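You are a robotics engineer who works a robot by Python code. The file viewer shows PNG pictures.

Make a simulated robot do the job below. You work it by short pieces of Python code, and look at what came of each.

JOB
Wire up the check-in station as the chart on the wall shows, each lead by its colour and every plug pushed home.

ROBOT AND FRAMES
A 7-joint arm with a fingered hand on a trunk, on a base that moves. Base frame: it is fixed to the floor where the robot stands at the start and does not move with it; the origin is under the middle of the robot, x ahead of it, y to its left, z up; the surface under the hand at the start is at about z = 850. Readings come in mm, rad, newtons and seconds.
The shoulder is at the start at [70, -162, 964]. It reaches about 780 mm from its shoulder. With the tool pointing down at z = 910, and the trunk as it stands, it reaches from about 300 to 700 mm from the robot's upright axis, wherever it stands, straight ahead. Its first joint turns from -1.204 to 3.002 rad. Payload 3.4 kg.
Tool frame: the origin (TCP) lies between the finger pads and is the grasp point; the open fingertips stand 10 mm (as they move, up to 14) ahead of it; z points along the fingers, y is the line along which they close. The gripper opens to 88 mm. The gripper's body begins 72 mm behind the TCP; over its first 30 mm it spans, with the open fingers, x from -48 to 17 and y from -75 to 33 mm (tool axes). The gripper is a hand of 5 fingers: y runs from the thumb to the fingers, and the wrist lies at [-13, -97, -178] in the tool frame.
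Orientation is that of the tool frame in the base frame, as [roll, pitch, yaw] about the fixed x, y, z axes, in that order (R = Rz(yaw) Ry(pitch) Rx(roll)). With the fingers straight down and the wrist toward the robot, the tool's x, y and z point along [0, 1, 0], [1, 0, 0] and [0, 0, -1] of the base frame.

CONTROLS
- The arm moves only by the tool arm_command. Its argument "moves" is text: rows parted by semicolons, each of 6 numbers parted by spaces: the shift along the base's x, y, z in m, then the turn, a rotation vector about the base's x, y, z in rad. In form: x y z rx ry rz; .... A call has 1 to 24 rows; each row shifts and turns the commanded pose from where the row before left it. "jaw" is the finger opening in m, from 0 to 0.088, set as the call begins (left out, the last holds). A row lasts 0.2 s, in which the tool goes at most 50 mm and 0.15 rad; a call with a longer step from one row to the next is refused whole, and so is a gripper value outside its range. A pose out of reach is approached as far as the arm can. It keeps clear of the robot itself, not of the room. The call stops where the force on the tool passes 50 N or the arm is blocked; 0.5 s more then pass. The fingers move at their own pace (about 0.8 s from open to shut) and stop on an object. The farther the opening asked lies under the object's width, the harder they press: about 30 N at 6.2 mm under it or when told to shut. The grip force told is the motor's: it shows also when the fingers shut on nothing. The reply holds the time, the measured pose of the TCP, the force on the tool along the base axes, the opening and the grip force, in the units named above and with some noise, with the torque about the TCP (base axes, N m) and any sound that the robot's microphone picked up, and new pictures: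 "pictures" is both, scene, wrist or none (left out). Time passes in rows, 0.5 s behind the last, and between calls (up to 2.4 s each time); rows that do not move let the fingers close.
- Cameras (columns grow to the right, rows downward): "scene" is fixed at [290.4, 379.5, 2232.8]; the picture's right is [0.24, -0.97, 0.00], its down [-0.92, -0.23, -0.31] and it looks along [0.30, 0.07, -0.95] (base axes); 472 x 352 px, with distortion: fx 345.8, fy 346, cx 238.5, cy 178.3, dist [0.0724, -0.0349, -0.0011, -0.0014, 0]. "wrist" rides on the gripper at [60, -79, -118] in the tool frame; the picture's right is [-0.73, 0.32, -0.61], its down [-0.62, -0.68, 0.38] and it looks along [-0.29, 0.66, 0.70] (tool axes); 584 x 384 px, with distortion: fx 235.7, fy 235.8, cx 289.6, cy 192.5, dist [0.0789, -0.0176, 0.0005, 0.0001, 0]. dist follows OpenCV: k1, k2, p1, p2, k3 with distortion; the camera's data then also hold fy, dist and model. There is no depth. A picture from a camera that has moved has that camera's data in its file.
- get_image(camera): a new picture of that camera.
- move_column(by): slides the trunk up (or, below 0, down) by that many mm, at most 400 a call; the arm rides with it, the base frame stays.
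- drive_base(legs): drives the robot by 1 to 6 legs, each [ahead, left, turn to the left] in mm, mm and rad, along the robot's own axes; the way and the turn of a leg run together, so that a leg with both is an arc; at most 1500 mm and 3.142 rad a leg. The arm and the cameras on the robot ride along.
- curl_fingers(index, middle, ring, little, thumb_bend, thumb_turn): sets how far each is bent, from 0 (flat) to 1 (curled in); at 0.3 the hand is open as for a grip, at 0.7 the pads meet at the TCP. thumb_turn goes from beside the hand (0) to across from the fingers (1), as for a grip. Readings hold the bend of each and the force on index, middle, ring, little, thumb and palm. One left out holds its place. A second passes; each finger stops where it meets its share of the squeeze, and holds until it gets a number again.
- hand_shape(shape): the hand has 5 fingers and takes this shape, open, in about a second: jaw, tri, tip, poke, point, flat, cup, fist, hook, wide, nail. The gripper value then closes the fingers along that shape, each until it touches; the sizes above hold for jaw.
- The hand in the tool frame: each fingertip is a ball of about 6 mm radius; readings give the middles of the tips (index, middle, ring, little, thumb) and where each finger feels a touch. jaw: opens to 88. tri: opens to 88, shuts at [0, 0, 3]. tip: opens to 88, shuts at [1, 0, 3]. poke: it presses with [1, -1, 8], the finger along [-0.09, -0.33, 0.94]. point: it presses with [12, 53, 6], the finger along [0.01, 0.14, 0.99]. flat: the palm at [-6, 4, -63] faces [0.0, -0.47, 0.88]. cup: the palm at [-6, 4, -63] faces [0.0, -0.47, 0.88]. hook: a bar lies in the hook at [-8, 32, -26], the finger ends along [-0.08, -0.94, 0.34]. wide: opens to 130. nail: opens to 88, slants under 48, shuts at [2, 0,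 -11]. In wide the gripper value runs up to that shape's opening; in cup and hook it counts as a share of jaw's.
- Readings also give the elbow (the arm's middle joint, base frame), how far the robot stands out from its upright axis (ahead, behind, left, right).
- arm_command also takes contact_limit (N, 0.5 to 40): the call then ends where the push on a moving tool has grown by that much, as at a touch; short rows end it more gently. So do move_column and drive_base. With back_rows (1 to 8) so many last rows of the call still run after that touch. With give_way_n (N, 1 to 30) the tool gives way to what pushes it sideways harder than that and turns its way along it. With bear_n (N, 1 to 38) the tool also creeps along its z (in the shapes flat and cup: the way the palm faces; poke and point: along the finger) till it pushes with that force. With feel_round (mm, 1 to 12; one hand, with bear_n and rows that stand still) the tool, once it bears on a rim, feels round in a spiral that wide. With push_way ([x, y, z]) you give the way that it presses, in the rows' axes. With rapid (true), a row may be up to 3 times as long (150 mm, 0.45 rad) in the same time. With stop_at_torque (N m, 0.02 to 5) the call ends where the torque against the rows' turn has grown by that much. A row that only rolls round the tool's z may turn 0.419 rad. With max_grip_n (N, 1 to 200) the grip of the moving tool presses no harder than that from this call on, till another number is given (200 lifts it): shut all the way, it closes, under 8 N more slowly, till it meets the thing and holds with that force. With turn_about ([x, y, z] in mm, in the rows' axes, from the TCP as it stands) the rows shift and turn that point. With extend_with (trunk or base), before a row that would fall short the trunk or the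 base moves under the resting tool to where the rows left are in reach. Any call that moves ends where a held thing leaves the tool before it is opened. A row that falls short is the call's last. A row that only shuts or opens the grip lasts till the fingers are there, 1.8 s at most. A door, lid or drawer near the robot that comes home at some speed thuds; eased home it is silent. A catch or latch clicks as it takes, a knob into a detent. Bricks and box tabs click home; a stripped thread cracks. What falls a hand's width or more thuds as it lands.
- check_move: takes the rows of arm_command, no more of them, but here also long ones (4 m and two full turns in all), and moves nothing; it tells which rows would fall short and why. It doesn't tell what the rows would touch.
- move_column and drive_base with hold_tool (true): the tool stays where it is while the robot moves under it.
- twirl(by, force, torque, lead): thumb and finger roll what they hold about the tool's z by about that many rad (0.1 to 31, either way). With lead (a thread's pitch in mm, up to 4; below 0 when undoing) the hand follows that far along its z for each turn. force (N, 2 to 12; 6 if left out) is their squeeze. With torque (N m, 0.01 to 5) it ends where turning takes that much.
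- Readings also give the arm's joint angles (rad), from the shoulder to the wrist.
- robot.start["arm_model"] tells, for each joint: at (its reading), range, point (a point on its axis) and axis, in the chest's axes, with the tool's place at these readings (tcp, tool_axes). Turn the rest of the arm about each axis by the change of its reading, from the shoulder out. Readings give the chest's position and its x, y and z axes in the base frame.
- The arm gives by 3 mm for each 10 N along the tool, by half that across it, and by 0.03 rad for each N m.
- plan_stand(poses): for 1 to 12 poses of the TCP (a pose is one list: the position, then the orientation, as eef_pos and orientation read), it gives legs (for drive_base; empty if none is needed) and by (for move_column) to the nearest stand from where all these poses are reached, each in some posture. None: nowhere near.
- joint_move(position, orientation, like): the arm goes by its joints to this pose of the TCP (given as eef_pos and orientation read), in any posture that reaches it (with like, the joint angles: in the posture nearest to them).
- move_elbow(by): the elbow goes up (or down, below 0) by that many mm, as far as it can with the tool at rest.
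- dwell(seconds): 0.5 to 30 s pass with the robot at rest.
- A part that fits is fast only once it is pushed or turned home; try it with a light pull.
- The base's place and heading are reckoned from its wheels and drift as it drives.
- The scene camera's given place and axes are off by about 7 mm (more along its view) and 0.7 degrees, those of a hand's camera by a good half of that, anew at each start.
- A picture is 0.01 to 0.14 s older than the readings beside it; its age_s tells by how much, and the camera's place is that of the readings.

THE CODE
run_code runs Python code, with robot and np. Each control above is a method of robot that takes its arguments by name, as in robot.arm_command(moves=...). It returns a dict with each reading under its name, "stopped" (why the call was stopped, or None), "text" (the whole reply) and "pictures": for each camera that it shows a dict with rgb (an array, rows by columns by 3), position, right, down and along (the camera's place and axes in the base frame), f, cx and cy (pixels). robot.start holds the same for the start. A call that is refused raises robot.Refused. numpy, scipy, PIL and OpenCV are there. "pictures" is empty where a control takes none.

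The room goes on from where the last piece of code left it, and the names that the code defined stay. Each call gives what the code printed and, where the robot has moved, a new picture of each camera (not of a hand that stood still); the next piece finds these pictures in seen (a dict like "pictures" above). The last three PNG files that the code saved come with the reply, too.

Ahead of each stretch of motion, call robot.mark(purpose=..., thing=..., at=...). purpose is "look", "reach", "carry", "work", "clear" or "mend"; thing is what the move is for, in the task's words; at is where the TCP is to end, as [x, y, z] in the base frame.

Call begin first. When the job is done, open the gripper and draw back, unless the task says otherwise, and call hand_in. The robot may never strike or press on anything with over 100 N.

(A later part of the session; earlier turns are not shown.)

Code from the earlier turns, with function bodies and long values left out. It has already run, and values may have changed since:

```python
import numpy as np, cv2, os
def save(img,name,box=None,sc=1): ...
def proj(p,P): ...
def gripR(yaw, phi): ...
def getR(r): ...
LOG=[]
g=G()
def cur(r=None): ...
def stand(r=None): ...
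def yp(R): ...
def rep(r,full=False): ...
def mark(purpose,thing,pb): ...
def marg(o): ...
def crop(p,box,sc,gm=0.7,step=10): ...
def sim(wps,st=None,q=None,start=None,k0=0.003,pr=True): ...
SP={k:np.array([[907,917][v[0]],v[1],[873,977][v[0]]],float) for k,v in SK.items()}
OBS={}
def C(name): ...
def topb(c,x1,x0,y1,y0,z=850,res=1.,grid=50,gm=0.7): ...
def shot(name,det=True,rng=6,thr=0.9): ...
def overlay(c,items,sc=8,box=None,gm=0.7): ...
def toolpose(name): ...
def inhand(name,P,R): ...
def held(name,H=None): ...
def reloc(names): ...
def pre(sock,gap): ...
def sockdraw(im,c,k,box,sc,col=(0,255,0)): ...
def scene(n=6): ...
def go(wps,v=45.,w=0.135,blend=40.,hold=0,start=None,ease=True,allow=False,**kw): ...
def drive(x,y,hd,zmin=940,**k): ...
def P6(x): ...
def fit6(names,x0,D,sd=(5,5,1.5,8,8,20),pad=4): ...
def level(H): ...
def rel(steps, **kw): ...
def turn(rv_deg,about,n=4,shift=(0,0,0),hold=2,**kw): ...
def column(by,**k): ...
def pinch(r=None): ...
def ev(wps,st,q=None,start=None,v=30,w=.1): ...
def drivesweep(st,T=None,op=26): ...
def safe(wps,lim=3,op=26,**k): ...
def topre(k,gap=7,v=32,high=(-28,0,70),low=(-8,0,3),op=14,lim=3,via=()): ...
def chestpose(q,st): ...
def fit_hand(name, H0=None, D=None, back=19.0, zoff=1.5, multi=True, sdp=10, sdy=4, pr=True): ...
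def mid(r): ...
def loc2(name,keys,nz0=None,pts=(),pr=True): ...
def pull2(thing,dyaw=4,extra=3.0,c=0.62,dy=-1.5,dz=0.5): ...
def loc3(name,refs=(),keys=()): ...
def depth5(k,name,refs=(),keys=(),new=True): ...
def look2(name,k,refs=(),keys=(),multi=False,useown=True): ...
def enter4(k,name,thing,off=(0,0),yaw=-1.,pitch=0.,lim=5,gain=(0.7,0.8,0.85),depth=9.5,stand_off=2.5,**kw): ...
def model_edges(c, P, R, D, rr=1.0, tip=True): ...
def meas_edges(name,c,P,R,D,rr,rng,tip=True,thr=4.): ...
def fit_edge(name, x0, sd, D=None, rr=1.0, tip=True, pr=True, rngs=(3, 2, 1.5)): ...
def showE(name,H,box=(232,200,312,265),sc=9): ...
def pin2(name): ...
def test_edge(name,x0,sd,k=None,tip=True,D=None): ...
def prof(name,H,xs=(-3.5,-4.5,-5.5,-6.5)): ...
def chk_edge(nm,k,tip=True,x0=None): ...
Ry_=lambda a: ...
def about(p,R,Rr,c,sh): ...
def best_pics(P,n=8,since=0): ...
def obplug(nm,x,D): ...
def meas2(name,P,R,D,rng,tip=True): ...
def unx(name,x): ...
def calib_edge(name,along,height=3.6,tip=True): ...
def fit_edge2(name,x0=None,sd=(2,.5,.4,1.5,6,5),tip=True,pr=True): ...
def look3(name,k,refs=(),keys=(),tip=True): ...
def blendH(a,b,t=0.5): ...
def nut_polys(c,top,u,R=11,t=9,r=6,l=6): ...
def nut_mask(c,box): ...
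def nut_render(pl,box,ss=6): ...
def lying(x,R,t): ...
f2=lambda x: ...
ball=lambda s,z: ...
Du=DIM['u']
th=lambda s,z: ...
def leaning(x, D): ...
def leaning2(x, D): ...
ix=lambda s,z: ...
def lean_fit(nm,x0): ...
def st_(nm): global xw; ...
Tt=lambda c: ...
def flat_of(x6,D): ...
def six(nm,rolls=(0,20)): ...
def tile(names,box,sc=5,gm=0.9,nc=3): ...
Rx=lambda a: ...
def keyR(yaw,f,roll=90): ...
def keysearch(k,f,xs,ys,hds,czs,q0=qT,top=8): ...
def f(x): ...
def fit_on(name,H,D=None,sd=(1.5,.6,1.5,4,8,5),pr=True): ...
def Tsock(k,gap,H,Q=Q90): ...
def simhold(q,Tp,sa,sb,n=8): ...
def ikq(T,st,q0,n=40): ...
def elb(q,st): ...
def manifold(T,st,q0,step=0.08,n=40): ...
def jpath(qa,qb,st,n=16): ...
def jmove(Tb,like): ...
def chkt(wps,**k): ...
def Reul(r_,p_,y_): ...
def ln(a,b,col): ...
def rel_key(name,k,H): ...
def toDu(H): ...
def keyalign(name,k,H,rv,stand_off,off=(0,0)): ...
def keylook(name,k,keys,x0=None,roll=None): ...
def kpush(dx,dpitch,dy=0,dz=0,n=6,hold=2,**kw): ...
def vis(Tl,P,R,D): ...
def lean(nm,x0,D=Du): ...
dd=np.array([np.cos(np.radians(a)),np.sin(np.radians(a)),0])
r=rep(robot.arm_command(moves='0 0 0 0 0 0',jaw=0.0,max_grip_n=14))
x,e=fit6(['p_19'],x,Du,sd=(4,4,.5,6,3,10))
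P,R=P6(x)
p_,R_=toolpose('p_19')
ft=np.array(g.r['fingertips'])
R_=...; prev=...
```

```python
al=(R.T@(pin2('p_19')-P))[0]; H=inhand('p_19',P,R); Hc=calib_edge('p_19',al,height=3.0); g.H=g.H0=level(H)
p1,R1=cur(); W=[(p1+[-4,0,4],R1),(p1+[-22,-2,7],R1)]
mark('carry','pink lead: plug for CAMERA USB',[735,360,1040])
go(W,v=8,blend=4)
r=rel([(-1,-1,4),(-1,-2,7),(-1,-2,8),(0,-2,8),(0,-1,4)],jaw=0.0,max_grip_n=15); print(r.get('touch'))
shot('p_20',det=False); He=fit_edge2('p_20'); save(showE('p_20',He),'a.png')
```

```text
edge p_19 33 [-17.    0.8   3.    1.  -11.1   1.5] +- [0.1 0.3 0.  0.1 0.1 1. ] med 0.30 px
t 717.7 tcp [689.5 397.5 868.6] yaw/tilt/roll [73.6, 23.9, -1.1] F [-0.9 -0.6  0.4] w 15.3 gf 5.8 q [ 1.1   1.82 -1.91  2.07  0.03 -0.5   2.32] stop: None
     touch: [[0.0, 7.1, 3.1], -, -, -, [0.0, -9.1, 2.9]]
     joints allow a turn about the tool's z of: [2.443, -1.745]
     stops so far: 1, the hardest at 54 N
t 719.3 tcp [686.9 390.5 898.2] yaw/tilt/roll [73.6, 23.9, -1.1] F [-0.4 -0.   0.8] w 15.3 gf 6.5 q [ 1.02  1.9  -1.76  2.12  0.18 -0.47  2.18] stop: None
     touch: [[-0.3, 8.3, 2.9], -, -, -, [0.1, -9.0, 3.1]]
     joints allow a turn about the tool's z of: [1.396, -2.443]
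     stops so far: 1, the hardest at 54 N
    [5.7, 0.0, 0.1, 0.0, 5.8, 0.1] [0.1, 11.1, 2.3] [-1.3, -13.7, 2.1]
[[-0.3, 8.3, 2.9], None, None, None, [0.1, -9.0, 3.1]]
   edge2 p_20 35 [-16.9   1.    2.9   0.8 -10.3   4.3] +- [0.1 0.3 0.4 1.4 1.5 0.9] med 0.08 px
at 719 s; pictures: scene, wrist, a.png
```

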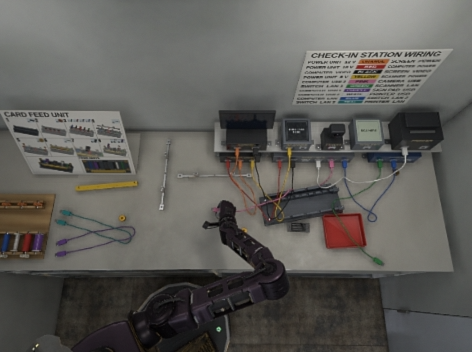

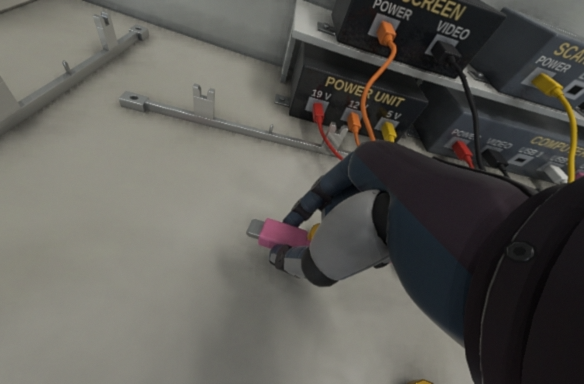

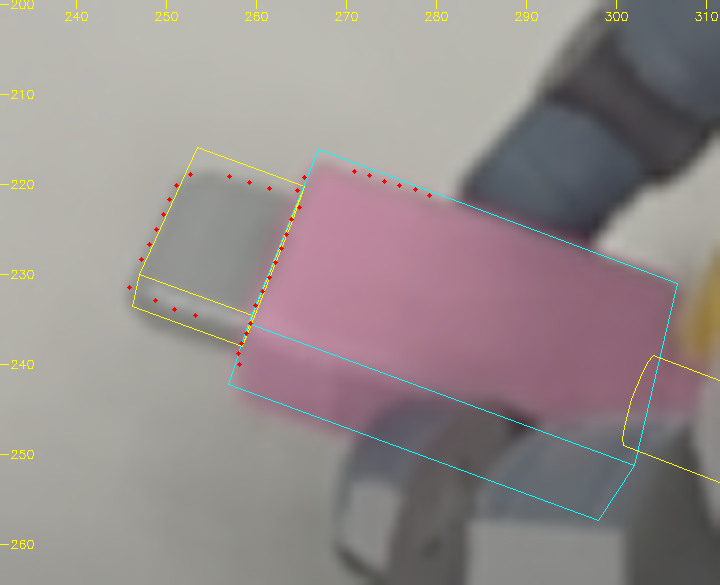

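```python
for rg in (range(102,108),range(175,183),range(200,208)):
    for i in rg:
        l=LOG[i]; print(i,l['time_s'],l['gripper_force'],l['grip_width'],np.round(l['ft_force'],1),l['eef_pos'][2],[t for t in l['text'].split('\n') if 'squeez' in t or 'grip ' in t or 'heard' in t])
    print()
import linecache
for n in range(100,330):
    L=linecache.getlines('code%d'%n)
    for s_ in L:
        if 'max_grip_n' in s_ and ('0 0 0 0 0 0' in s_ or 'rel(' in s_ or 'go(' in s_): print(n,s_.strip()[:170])
```

```text
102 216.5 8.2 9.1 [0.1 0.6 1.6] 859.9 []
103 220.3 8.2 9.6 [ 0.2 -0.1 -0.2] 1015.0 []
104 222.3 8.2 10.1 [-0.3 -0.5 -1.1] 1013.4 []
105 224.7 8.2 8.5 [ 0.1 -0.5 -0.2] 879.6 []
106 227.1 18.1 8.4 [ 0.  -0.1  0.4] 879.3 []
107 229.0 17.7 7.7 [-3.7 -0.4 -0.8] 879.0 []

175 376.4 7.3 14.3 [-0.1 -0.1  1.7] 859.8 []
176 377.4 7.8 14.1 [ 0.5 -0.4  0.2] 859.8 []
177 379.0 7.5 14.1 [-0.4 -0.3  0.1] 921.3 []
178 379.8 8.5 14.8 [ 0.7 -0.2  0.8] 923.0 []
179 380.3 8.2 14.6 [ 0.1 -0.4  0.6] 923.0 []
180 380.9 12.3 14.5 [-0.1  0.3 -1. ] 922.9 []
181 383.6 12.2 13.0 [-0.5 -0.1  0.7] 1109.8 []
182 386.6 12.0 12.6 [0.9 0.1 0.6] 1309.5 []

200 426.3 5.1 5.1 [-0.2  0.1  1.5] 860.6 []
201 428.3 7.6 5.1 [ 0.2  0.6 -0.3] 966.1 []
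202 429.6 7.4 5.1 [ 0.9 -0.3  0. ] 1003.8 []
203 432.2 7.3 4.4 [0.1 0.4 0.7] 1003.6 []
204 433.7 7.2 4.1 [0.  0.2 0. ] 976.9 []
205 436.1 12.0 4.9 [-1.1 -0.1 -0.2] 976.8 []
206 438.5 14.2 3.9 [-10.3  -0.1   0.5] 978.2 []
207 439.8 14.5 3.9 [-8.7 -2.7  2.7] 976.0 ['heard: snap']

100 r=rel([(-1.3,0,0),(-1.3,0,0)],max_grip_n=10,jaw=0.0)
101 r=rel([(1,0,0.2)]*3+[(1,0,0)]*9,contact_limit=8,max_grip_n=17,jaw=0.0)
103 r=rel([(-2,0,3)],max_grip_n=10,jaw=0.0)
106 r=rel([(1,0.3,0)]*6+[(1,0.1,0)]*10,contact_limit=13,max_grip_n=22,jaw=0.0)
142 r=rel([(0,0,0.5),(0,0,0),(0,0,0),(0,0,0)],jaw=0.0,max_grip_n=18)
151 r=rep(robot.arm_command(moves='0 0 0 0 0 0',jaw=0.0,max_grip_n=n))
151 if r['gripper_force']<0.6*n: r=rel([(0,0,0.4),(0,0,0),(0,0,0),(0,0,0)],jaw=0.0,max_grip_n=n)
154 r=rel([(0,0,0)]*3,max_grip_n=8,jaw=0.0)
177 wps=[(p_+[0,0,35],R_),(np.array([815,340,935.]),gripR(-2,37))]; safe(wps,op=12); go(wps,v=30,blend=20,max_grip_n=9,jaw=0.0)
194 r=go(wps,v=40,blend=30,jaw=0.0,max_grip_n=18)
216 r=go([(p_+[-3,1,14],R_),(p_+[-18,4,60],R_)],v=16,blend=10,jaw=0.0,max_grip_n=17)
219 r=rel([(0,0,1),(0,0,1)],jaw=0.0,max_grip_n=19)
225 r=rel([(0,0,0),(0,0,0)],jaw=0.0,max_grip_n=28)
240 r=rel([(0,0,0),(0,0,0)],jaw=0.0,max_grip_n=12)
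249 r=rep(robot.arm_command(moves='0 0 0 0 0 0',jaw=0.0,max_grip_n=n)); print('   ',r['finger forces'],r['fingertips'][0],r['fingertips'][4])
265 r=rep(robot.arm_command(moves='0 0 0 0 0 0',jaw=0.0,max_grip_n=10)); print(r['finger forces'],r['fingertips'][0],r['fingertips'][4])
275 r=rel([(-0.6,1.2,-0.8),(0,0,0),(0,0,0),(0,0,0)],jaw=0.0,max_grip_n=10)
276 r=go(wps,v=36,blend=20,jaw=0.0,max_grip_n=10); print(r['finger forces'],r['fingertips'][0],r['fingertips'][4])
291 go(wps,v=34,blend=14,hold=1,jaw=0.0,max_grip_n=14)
at 719 s; pictures: none, as the robot has not moved
```

```python
A=(np.array([745,345,1035.]),gripR(28,24)); wps=[(np.array([700,375,965.]),gripR(62,24)),A]
safe(wps,op=14); q,_,_=sim(wps)
st=(183,339,36,1232); S=chestpose(q,st); print(S[0].round(),yp(S[1])); Tp=pre('cam',7); print(Tp[0].round(),yp(Tp[1]))
sim([(Tp[0]+[-50,10,60],Tp[1]),Tp,(Tp[0]+[18,0,0],Tp[1])],st=st,q=q,start=S)
```

```text
clearance: all over 12
   [700. 375. 965.] err 0.0 marg 0.32 [ 0.9   2.01 -1.45  2.2   0.57 -0.62  2.06] elbow [ 396.  217. 1263.] low 1228.0
   [ 745.  345. 1035.] err 0.0 marg 0.12 [ 0.9   1.88 -1.08  2.12  0.88 -1.29  2.24] elbow [ 430.  225. 1248.] low 1248.0
[ 776.  129. 1072.] (np.float64(33.7), np.float64(24.0), np.float64(0.0))
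[887. -57. 976.] (np.float64(-4.2), np.float64(25.7), np.float64(-0.7))
   [ 837.  -47. 1036.] err 0.0 marg 0.11 [ 0.71  1.73 -1.03  1.45  0.93 -1.3   2.39] elbow [ 511.   -3. 1261.] low 1261.0
   [887. -57. 976.] err 0.0 marg 0.11 [ 0.71  1.46 -0.98  1.04  0.82 -1.19  2.24] elbow [ 553.   33. 1198.] low 1198.0
   [905. -57. 976.] err 0.0 marg 0.23 [ 0.79  1.37 -0.95  0.88  0.76 -1.18  2.14] elbow [ 567.   52. 1184.] low 1184.0
at 719 s; pictures: scene, wrist
```

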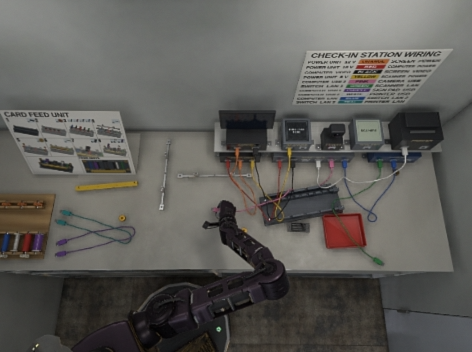

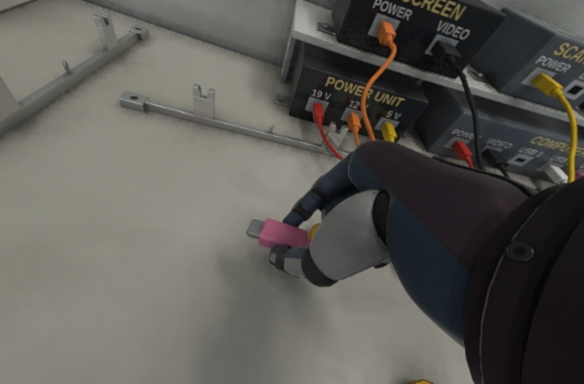

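```python
A=(np.array([740,345,1010.]),gripR(40,24)); wps=[(np.array([700,375,955.]),gripR(65,24)),A]; q=ev(wps,stand(),start=cur())[-1][3]
for st in ((183,339,36,1270),(183,339,36,1310),(183,370,36,1270),(183,310,36,1290),(183,339,30,1290)):
  S=chestpose(q,st); s=''
  for f in (14,25):
    Tp=(np.array([887,-57,976.]),gripR(-4,f)); o=ev([(Tp[0]+[-45,10,60],Tp[1]),Tp,(Tp[0]+[18,0,0],Tp[1])],st,q=q,start=S,v=15); s+=' | f%d err %.1f marg %.2f %s'%(f,max(a[0] for a in o),min(a[1] for a in o[1:]),o[-1][3].round(2))
  print(st,S[0].round(),s)
```

```text
(183, 339, 36, 1270) [ 771.  129. 1085.]  | f14 err 3.8 marg 0.01 [ 1.1   1.05 -1.07  0.21  0.76 -1.1   1.7 ] | f25 err 0.0 marg 0.17 [ 0.88  1.31 -1.19  0.77  0.85 -1.06  2.17]
(183, 339, 36, 1310) [ 771.  129. 1125.]  | f14 err 20.2 marg 0.11 [ 0.92  1.14 -1.16  0.47  0.89 -1.12  1.89] | f25 err 0.0 marg 0.25 [ 0.87  1.21 -1.29  0.6   0.92 -0.94  2.17]
(183, 370, 36, 1270) [ 771.  160. 1085.]  | f14 err 18.0 marg 0.00 [ 1.01  1.15 -1.03  0.33  0.79 -1.13  1.7 ] | f25 err 0.0 marg 0.26 [ 0.91  1.28 -1.22  0.58  0.93 -0.96  2.04]
(183, 310, 36, 1290) [ 771.  100. 1105.]  | f14 err 5.3 marg 0.00 [ 1.03  1.06 -1.14  0.36  0.82 -1.15  1.84] | f25 err 0.0 marg 0.13 [ 0.87  1.28 -1.22  0.82  0.83 -1.09  2.27]
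(183, 339, 30, 1290) [ 745.   68. 1105.]  | f14 err 14.2 marg 0.00 [ 1.19  0.83 -1.16  0.03  0.75 -1.02  1.66] | f25 err 0.0 marg 0.10 [ 0.97  1.11 -1.18  0.64  0.74 -1.06  2.12]
at 719 s; pictures: none, as the robot has not moved
```

```python
out=[]
for y in (220,260,300,340):
 for hd in (36,44,52):
  for cz in (1270,1320,1370):
    st=(185,y,hd,cz); S=chestpose(q,st); sc_=9; qs=[]
    for f in (14,25):
        Tp=(np.array([887,-57,976.]),gripR(-4,f)); o=ev([(Tp[0]+[-40,10,50],gripR(0,f+5)),Tp,(Tp[0]+[18,0,0],Tp[1])],st,q=q,start=S,v=20)
        sc_=min(sc_,-1 if max(a[0] for a in o)>2 else min(marg(o[1][3]),o[-1][1],o[-1][2]-0.45)); qs.append(o[-1][3].round(2))
    out.append((round(float(sc_),2),st,S[0].round(),qs))
out.sort(key=lambda a:-a[0])
for a in out[:8]: print(a)
```

```text
(0.28, (185, 260, 52, 1270), array([ 808.,  220., 1085.]), [array([ 0.81,  1.54, -1.42,  0.82,  1.24, -1.13,  2.15]), array([ 0.94,  1.65, -1.65,  1.07,  1.09, -1.  ,  2.51])])
(0.26, (185, 220, 52, 1320), array([ 808.,  180., 1135.]), [array([ 0.79,  1.42, -1.47,  0.79,  1.22, -1.11,  2.27]), array([ 0.91,  1.51, -1.72,  1.04,  1.07, -0.99,  2.66])])
(0.21, (185, 300, 44, 1270), array([ 796.,  173., 1085.]), [array([ 0.88,  1.37, -1.23,  0.66,  1.04, -1.18,  1.99]), array([ 0.89,  1.51, -1.45,  0.96,  1.01, -1.03,  2.38])])
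(0.19, (185, 260, 44, 1320), array([ 796.,  133., 1135.]), [array([ 0.86,  1.26, -1.33,  0.64,  1.06, -1.14,  2.12]), array([ 0.87,  1.39, -1.51,  0.93,  0.97, -1.02,  2.52])])
(0.19, (185, 260, 52, 1320), array([ 808.,  220., 1135.]), [array([ 0.81,  1.41, -1.61,  0.64,  1.38, -0.99,  2.14]), array([ 0.95,  1.52, -1.86,  0.93,  1.17, -0.86,  2.58])])
(0.19, (185, 300, 52, 1270), array([ 808.,  260., 1085.]), [array([ 0.86,  1.52, -1.58,  0.64,  1.4 , -1.02,  1.99]), array([ 0.95,  1.65, -1.75,  0.94,  1.2 , -0.88,  2.41])])
(0.17, (185, 220, 52, 1270), array([ 808.,  180., 1085.]), [array([ 0.75,  1.53, -1.28,  0.94,  1.15, -1.24,  2.25]), array([ 0.88,  1.62, -1.52,  1.17,  1.02, -1.12,  2.59])])
(0.15, (185, 220, 44, 1320), array([ 796.,   93., 1135.]), [array([ 0.87,  1.25, -1.29,  0.77,  0.98, -1.24,  2.22]), array([ 0.86,  1.36, -1.43,  1.02,  0.89, -1.14,  2.58])])
at 719 s; pictures: none, as the robot has not moved
```

```python
safe(wps,op=14); mark('carry','pink lead: plug for CAMERA USB',[887,-57,976])
go(wps,v=25,w=.1,jaw=0.0,max_grip_n=20); column(85)
shot('p_21',det=False); He=fit_edge2('p_21'); print(g.r['finger forces']); save(showE('p_21',He),'a.png'); save(topb(scene(2),1000,460,560,-520,res=1.0),'b.png')
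```

```text
clearance: all over 12
t 722.1 tcp [ 740.3  344.8 1012. ] yaw/tilt/roll [40.0, 23.9, 0.1] F [ 0.5 -0.7 -0.4] w 13.0 gf 9.0 q [ 0.9   1.95 -1.21  2.13  0.82 -1.02  2.14] stop: None
     touch: [[-0.2, 7.9, 3.2], -, -, -, [0.2, -9.7, 3.4]]
     joints allow a turn about the tool's z of: [2.443, -2.793]
     stops so far: 1, the hardest at 54 N
t 723.8 tcp [ 740.1  343.9 1095.1] yaw/tilt/roll [40.2, 24.0, 0.1] F [-0.1 -0.6  0.4] w 12.7 gf 8.5 q [ 0.92  1.94 -1.23  2.13  0.81 -1.02  2.13] stop: None
     touch: [[-0.1, 7.8, 2.8], -, -, -, [0.3, -9.7, 2.7]]
     stops so far: 1, the hardest at 54 N
   edge2 p_21 10 [-16.5   1.    2.9   0.9 -12.6   1.4] +- [0.7 0.4 0.4 1.5 5.2 3.4] med 0.10 px
[7.7, 0.1, 0.1, 0.1, 7.6, 0.0]
at 724 s; pictures: scene, wrist, a.png, b.png
```

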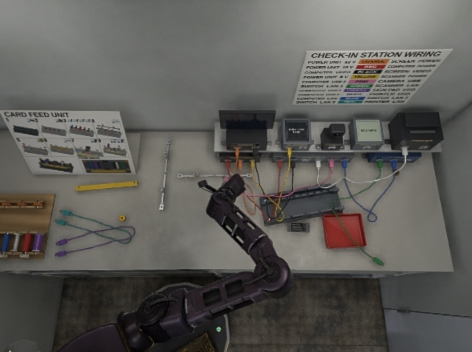

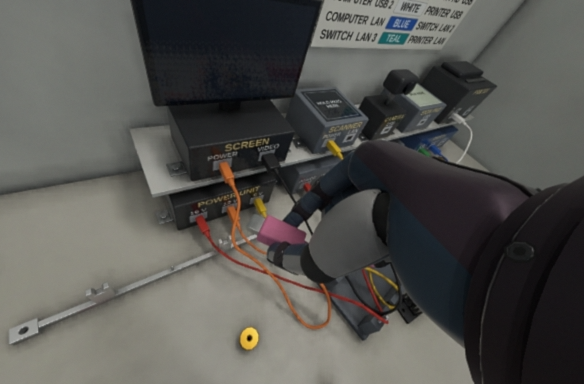

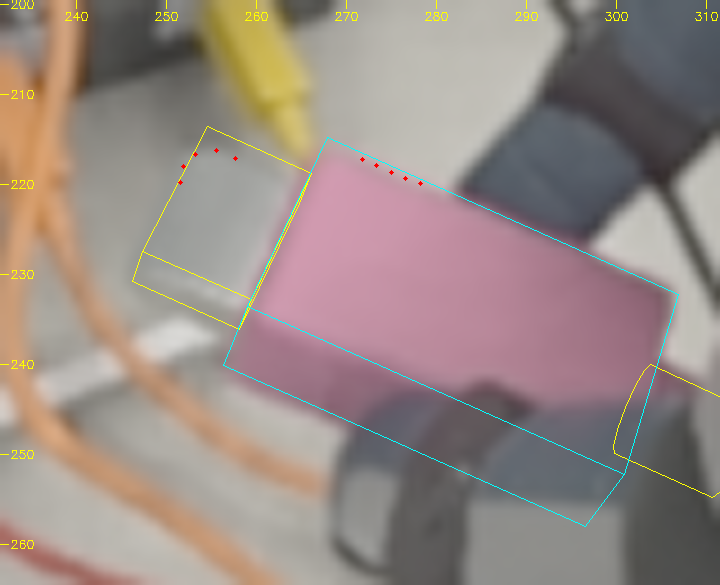

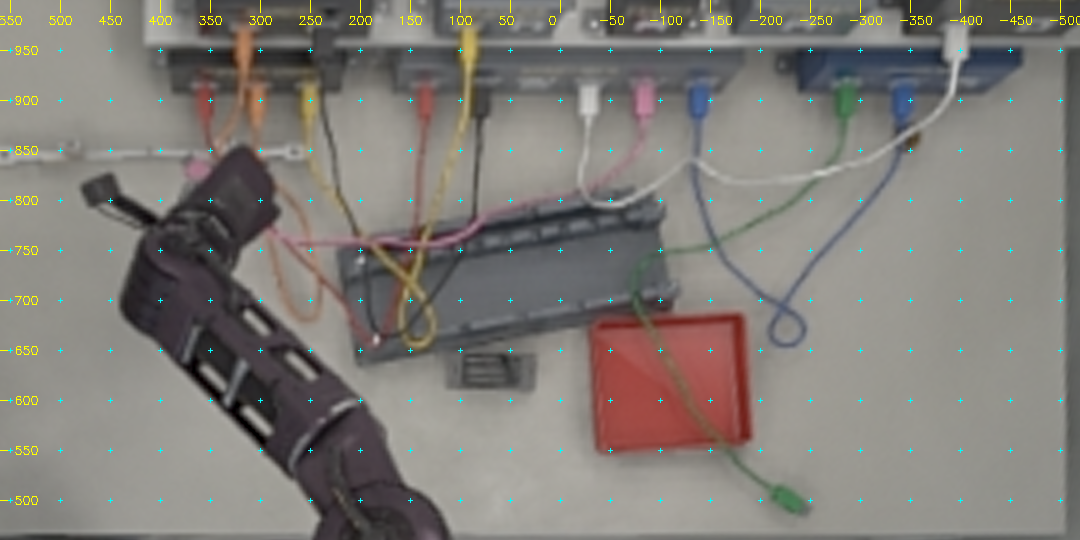

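```python
st=(183,265,48,stand()[3]); d=drivesweep(st,op=14); assert d>20
drive(*st[:3])
shot('p_22',rng=14,thr=.85); reloc(['p_22']); print(stand(),cur()[0].round(1),g.r['finger forces'])
He=fit_edge2('p_22'); Ha=fit_hand('p_22',g.H0,multi=False); save(np.hstack([showE('p_22',He),overlay(C('p_22'),[held('p_22',Ha)+(Du,)],sc=9,box=(232,200,312,265))]),'a.png')
```

```text
drive: clearance (129, 'screen', 0, [802.0, 180.0, 1095.0]) base x max 183 hand [[740.0, 344.0, 1095.0], [767.0, 253.0, 1095.0], [802.0, 180.0, 1095.0]]
t 727.1 tcp [ 798.6  182.6 1096.4] yaw/tilt/roll [57.3, 24.1, 0.2] F [-0.3  1.   0.1] w 12.8 gf 9.0 q [ 0.92  1.94 -1.22  2.14  0.81 -1.03  2.13] stop: None
     touch: [[-0.1, 7.8, 2.7], -, -, -, [0.8, -8.3, 2.8]]
     stops so far: 1, the hardest at 54 N
   stand [ 178.5  278.4   47.3 1280.6]
p_22  PU19(0.8,-0.5|0.65) PU12(1.0,0.0|0.68) PU5(0.2,-0.5|0.56) cPOW(-3.5,14.0|0.57) sPOW(1.2,0.2|0.69) sVID(0.8,-0.5|0.60)
   odo 2.04 [6.2 5.1 0. ] rms 0.00
(np.float64(178.47657211020388), np.float64(278.3809832332848), np.float64(47.25171919106815), 1280.6) [ 798.6  182.6 1096.4] [8.0, 0.1, 0.1, 0.0, 7.9, 0.0]
   edge2 p_22 19 [-16.7   0.9   2.9   0.5 -16.6   2.1] +- [0.2 0.4 0.4 1.5 3.9 2.3] med 0.11 px
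   hand: pinch in plug [-16.8   0.3   2.7] rpy [ -1.4 -14.1   2.9] line 0.5 rms 1.17
at 727 s; pictures: scene, wrist, a.png
```

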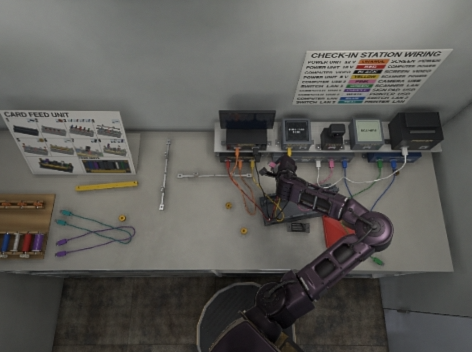

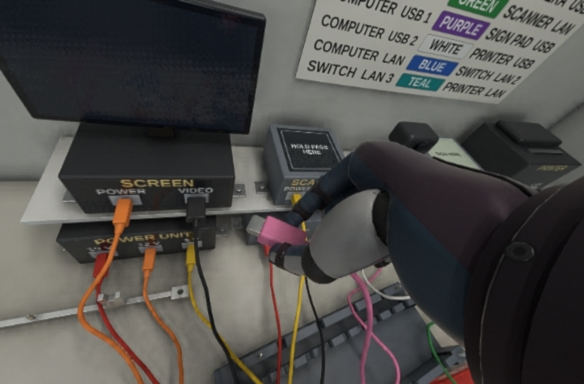

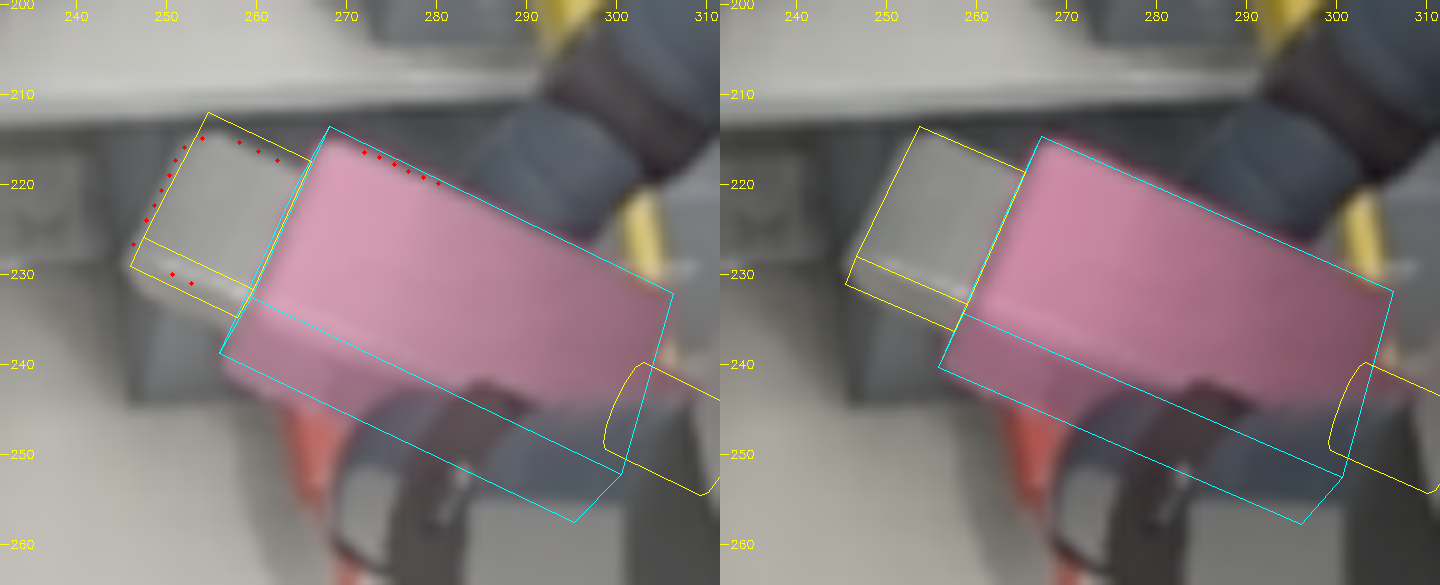

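```python
g.H=g.H0=level(blendH(Ha,He)); Tp=pre('cam',7.5)
via=[(np.array([815,40,1075.]),gripR(22,24))]
sim(via+[(Tp[0]+[-35,5,45],Tp[1]),Tp,(Tp[0]+[20,0,0],Tp[1])])
mark('carry','pink lead: plug for CAMERA USB',Tp[0])
topre('cam',gap=7.5,high=(-35,5,45),low=(-8,0,3),via=via)
im=look3('p_23','cam',refs=(),keys=('cam','scLAN','sign')); save(im,'a.png'); print(g.r['finger forces'])
```

```text
[ 815.   40. 1075.] err 0.0 marg 0.29 [ 0.9   2.   -1.37  1.9   0.86 -1.13  2.45] elbow [ 507.  -35. 1349.] low 1342.0
   [ 852.  -51. 1021.] err 0.0 marg 0.23 [ 0.81  1.76 -1.39  1.34  1.05 -1.18  2.44] elbow [ 558.   -2. 1305.] low 1305.0
   [887. -56. 976.] err 0.0 marg 0.24 [ 0.78  1.55 -1.41  1.01  1.08 -1.07  2.34] elbow [ 588.   30. 1261.] low 1261.0
   [907. -56. 976.] err 0.0 marg 0.35 [ 0.82  1.46 -1.38  0.83  1.09 -1.06  2.23] elbow [ 600.   49. 1244.] low 1244.0
   pre [887.4 -56.  976.1] (np.float64(-2.4), np.float64(19.7), np.float64(-0.7))
   clearance: {'camb': (6, 16, [906.0, -56.0, 976.0])}
t 730.5 tcp [888.3 -55.  974. ] yaw/tilt/roll [-2.7, 19.7, -1.1] F [-0.2 -0.1 -0.5] w 13.2 gf 9.1 q [ 0.84  1.57 -1.46  1.06  1.06 -1.09  2.39] stop: None
     touch: [[0.9, 8.4, 2.9], -, -, -, [2.2, -9.0, 1.9]]
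     joints allow a turn about the tool's z of: [0.524, -1.396]
     stops so far: 1, the hardest at 54 N
   hand: pinch in plug [-16.6   0.3   2.2] rpy [  2.9 -16.8  -2. ] line -4.2 rms 0.96
   edge2 p_23 18 [-16.3   1.    2.8   0.3 -18.5  -1.5] +- [0.2 0.4 0.4 1.7 3.4 1.9] med 0.12 px
   own socket px (array([-4.4,  6.7]), np.float64(0.87))
   area tip-sock [-5.7 -0.2 -0.6] normal 0.1 [ 1.3 -1.5 -4.5]
   edge tip-sock [-6.  -0.8 -0.4] normal -0.5 [-1.1 -3.2 -4. ]
   pinch-sock [-30.8   2.1   1. ] tcp fused-read [-0.   0.6  0.2]
[7.9, 0.1, 0.1, 0.1, 7.9, 0.0]
at 731 s; pictures: scene, wrist, a.png
```

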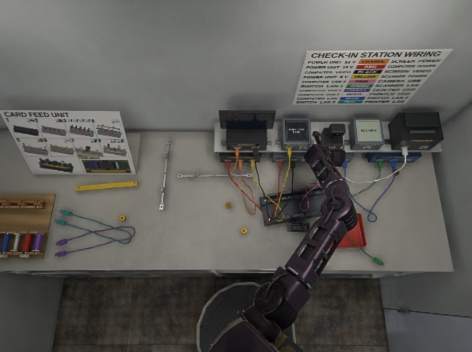

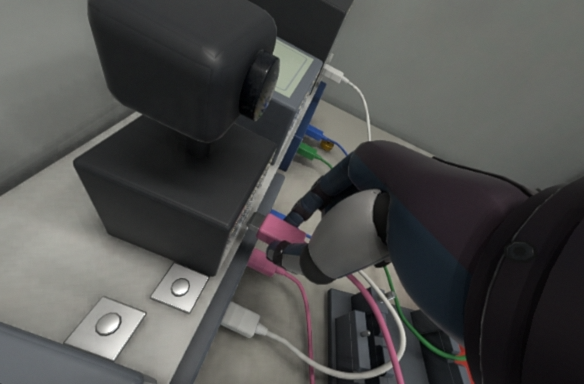

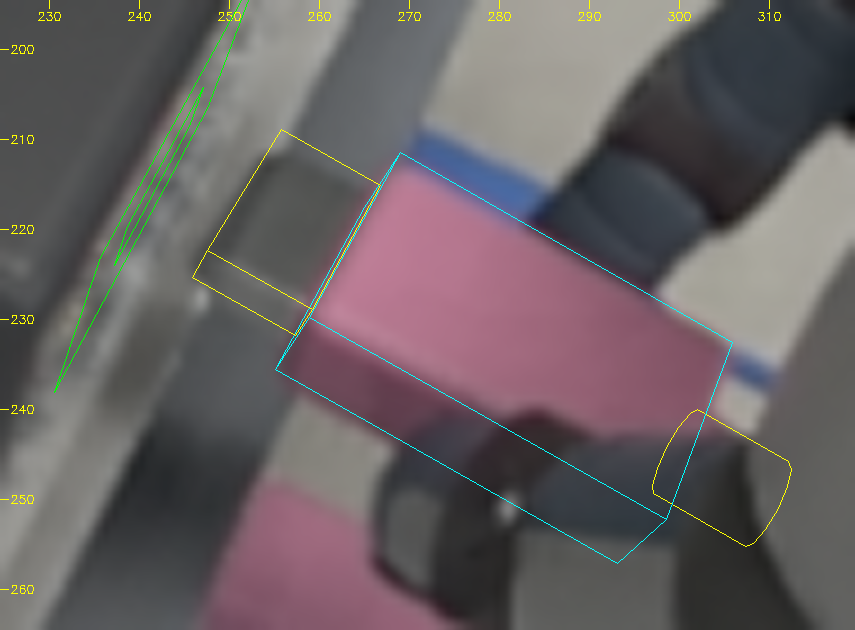

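```python
c=C('p_23'); print(c['position'].round(1))
save(crop(c,(50,90,330,380),4,0.6,step=20),'a.png')
print(best_pics(np.array([935,-12,949.]),n=14)); print(best_pics(np.array([921,-23,1010.]),n=14))
```

```text
[ 910.2   30.2 1105.9]
[(85, 'p_10', 599.6, [107.0, 257.0]), (93, 'p_11', 600.9, [82.0, 230.0]), (98, 'p_9', 597.5, [70.0, 233.0]), (103, 'p_8', 594.8, [38.0, 216.0]), (141, 'w_9', 564.3, [204.0, 143.0]), (151, 'w_10', 565.5, [198.0, 131.0]), (153, 'w_7', 559.8, [180.0, 132.0]), (155, 'w_8', 562.3, [188.0, 131.0]), (168, 'p_23', 730.5, [182.0, 280.0]), (168, 'w_6', 557.7, [173.0, 124.0]), (247, 'p_7', 591.6, [113.0, 261.0]), (293, 'w_5', 552.4, [161.0, 194.0]), (306, 'r1e', 45.8, [83.0, 241.0]), (323, 'k5', 365.1, [281.0, 50.0])]
[(118, 'p_23', 730.5, [228.0, 225.0]), (206, 'p_7', 591.6, [101.0, 201.0]), (261, 'r1e', 45.8, [69.0, 195.0]), (283, 'w_5', 552.4, [158.0, 130.0]), (310, 'p_0', 568.2, [218.0, 136.0]), (312, 'w_42', 676.9, [229.0, 205.0]), (315, 'y18', 477.2, [63.0, 287.0]), (361, 'y6', 438.5, [300.0, 87.0]), (366, 'y7', 439.8, [305.0, 85.0]), (367, 'y5', 436.1, [313.0, 90.0]), (371, 'y8', 441.1, [317.0, 89.0]), (378, 'y4', 433.7, [305.0, 86.0]), (412, 'k7', 368.9, [201.0, 77.0]), (412, 'r1f', 47.9, [257.0, 105.0])]
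at 731 s; pictures: a.png
```

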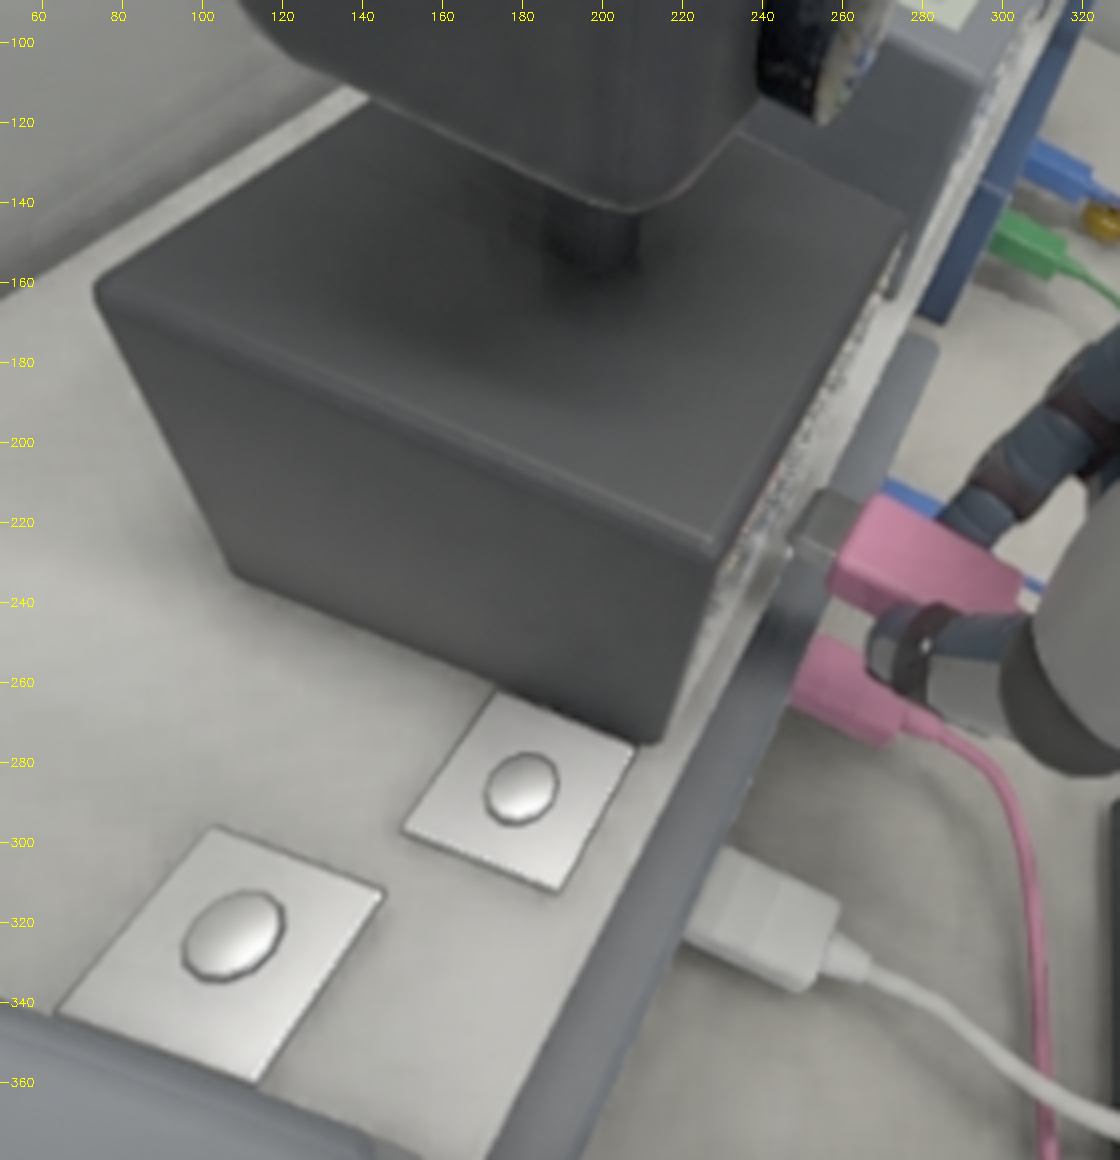

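```python
ims=[]
for n in ('p_7','w_5','p_0','w_41','w_42','p_10'):
    c=C(n); u=proj(c,np.array([925,-45,975.]))[0].astype(int); b=[max(0,min(u[0]-75,434)),max(0,min(u[1]-70,244))]; b+=[b[0]+150,b[1]+140]; im=crop(c,b,4,0.55,step=20); sockdraw(im,c,'cam',b,4); cv2.putText(im,n+' '+str(list(OBS.get(n,{}))),(40,50),0,.6,(0,255,0),2); ims.append(im)
save(np.vstack([np.hstack(ims[:3]),np.hstack(ims[3:])]),'a.png')
```

```text
at 731 s; pictures: a.png
```

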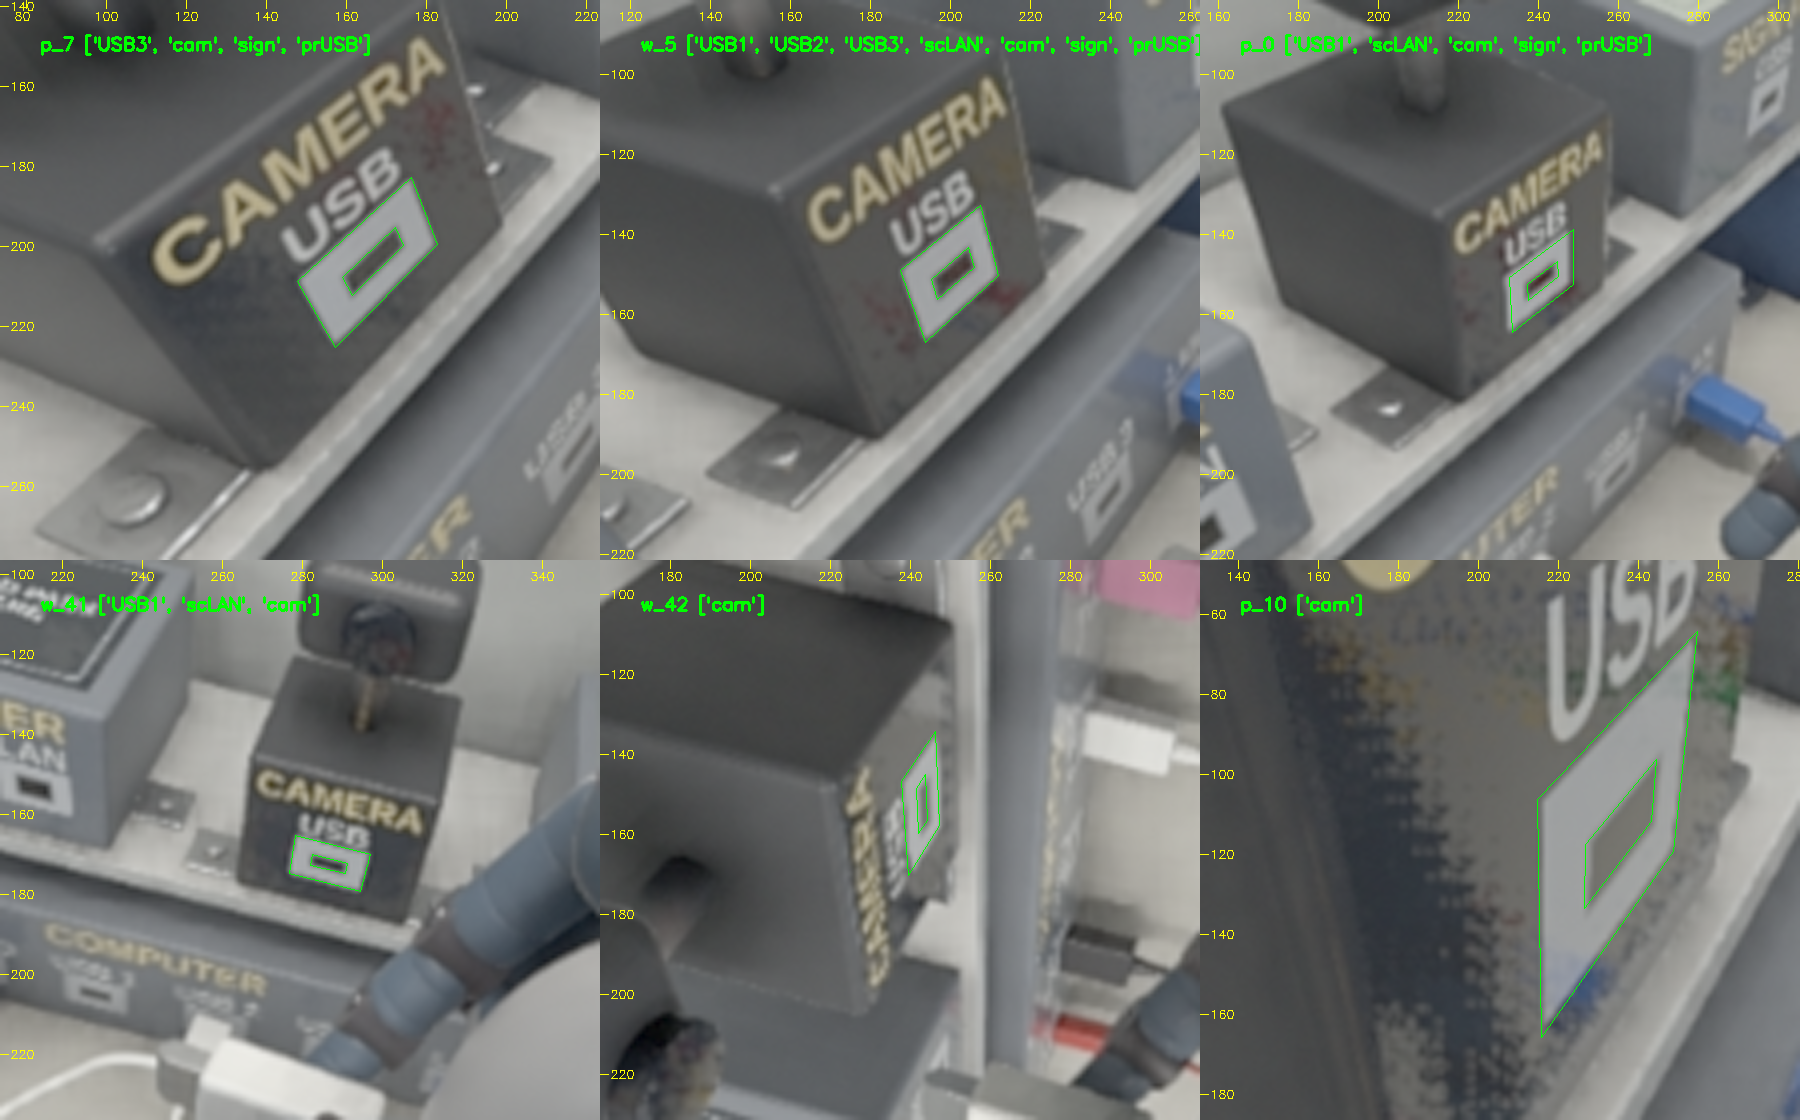

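```python
ims=[]; BX={}
for n in ('p_7','w_5','p_8','p_10','w_7','p_23'):
    if n!='p_23': loc2(n,['cam'],pts=[(SP[a],OBS[n][a]) for a in OBS.get(n,{}) if a in('cam','sign','scLAN','USB1')])
    c=C(n); u=proj(c,np.array([936,-12,951.]))[0].astype(int); hw=75 if n in('p_8','p_10') else 37; b=[max(0,u[0]-hw),max(0,u[1]-hw)]; b+=[b[0]+2*hw,b[1]+2*hw]; im=crop(c,b,592/(2*hw),0.7,step=10 if hw<50 else 20); im=cv2.resize(im,(592,592)); cv2.putText(im,n,(40,50),0,.6,(0,255,0),2); ims.append(im); BX[n]=(b,592/(2*hw))
save(np.vstack([np.hstack(ims[:3]),np.hstack(ims[3:])]),'a.png'); print(BX)
```

```text
loc2 p_7 24 [-0.6  0.5  1.5] [-0.   -0.01  0.01] rms 0.49
   loc2 w_5 24 [-0.   0.1  0.3] [ 0.01 -0.02 -0.01] rms 0.44
   loc2 p_8 24 [-1.3  2.2  1.4] [ 0.   -0.04 -0.01] rms 0.31
   loc2 p_10 24 [0.1 1.3 1.8] [ 0.01 -0.04  0.01] rms 0.23
   loc2 w_7 24 [-2.1  2.8  1.6] [ 0.01 -0.04  0.02] rms 0.46
{'p_7': ([np.int64(74), np.int64(221), np.int64(148), np.int64(295)], 8.0), 'w_5': ([np.int64(122), np.int64(154), np.int64(196), np.int64(228)], 8.0), 'p_8': ([0, np.int64(127), 150, np.int64(277)], 3.9466666666666668), 'p_10': ([np.int64(32), np.int64(170), np.int64(182), np.int64(320)], 3.9466666666666668), 'w_7': ([np.int64(141), np.int64(88), np.int64(215), np.int64(162)], 8.0), 'p_23': ([np.int64(143), np.int64(241), np.int64(217), np.int64(315)], 8.0)}
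at 731 s; pictures: a.png
```

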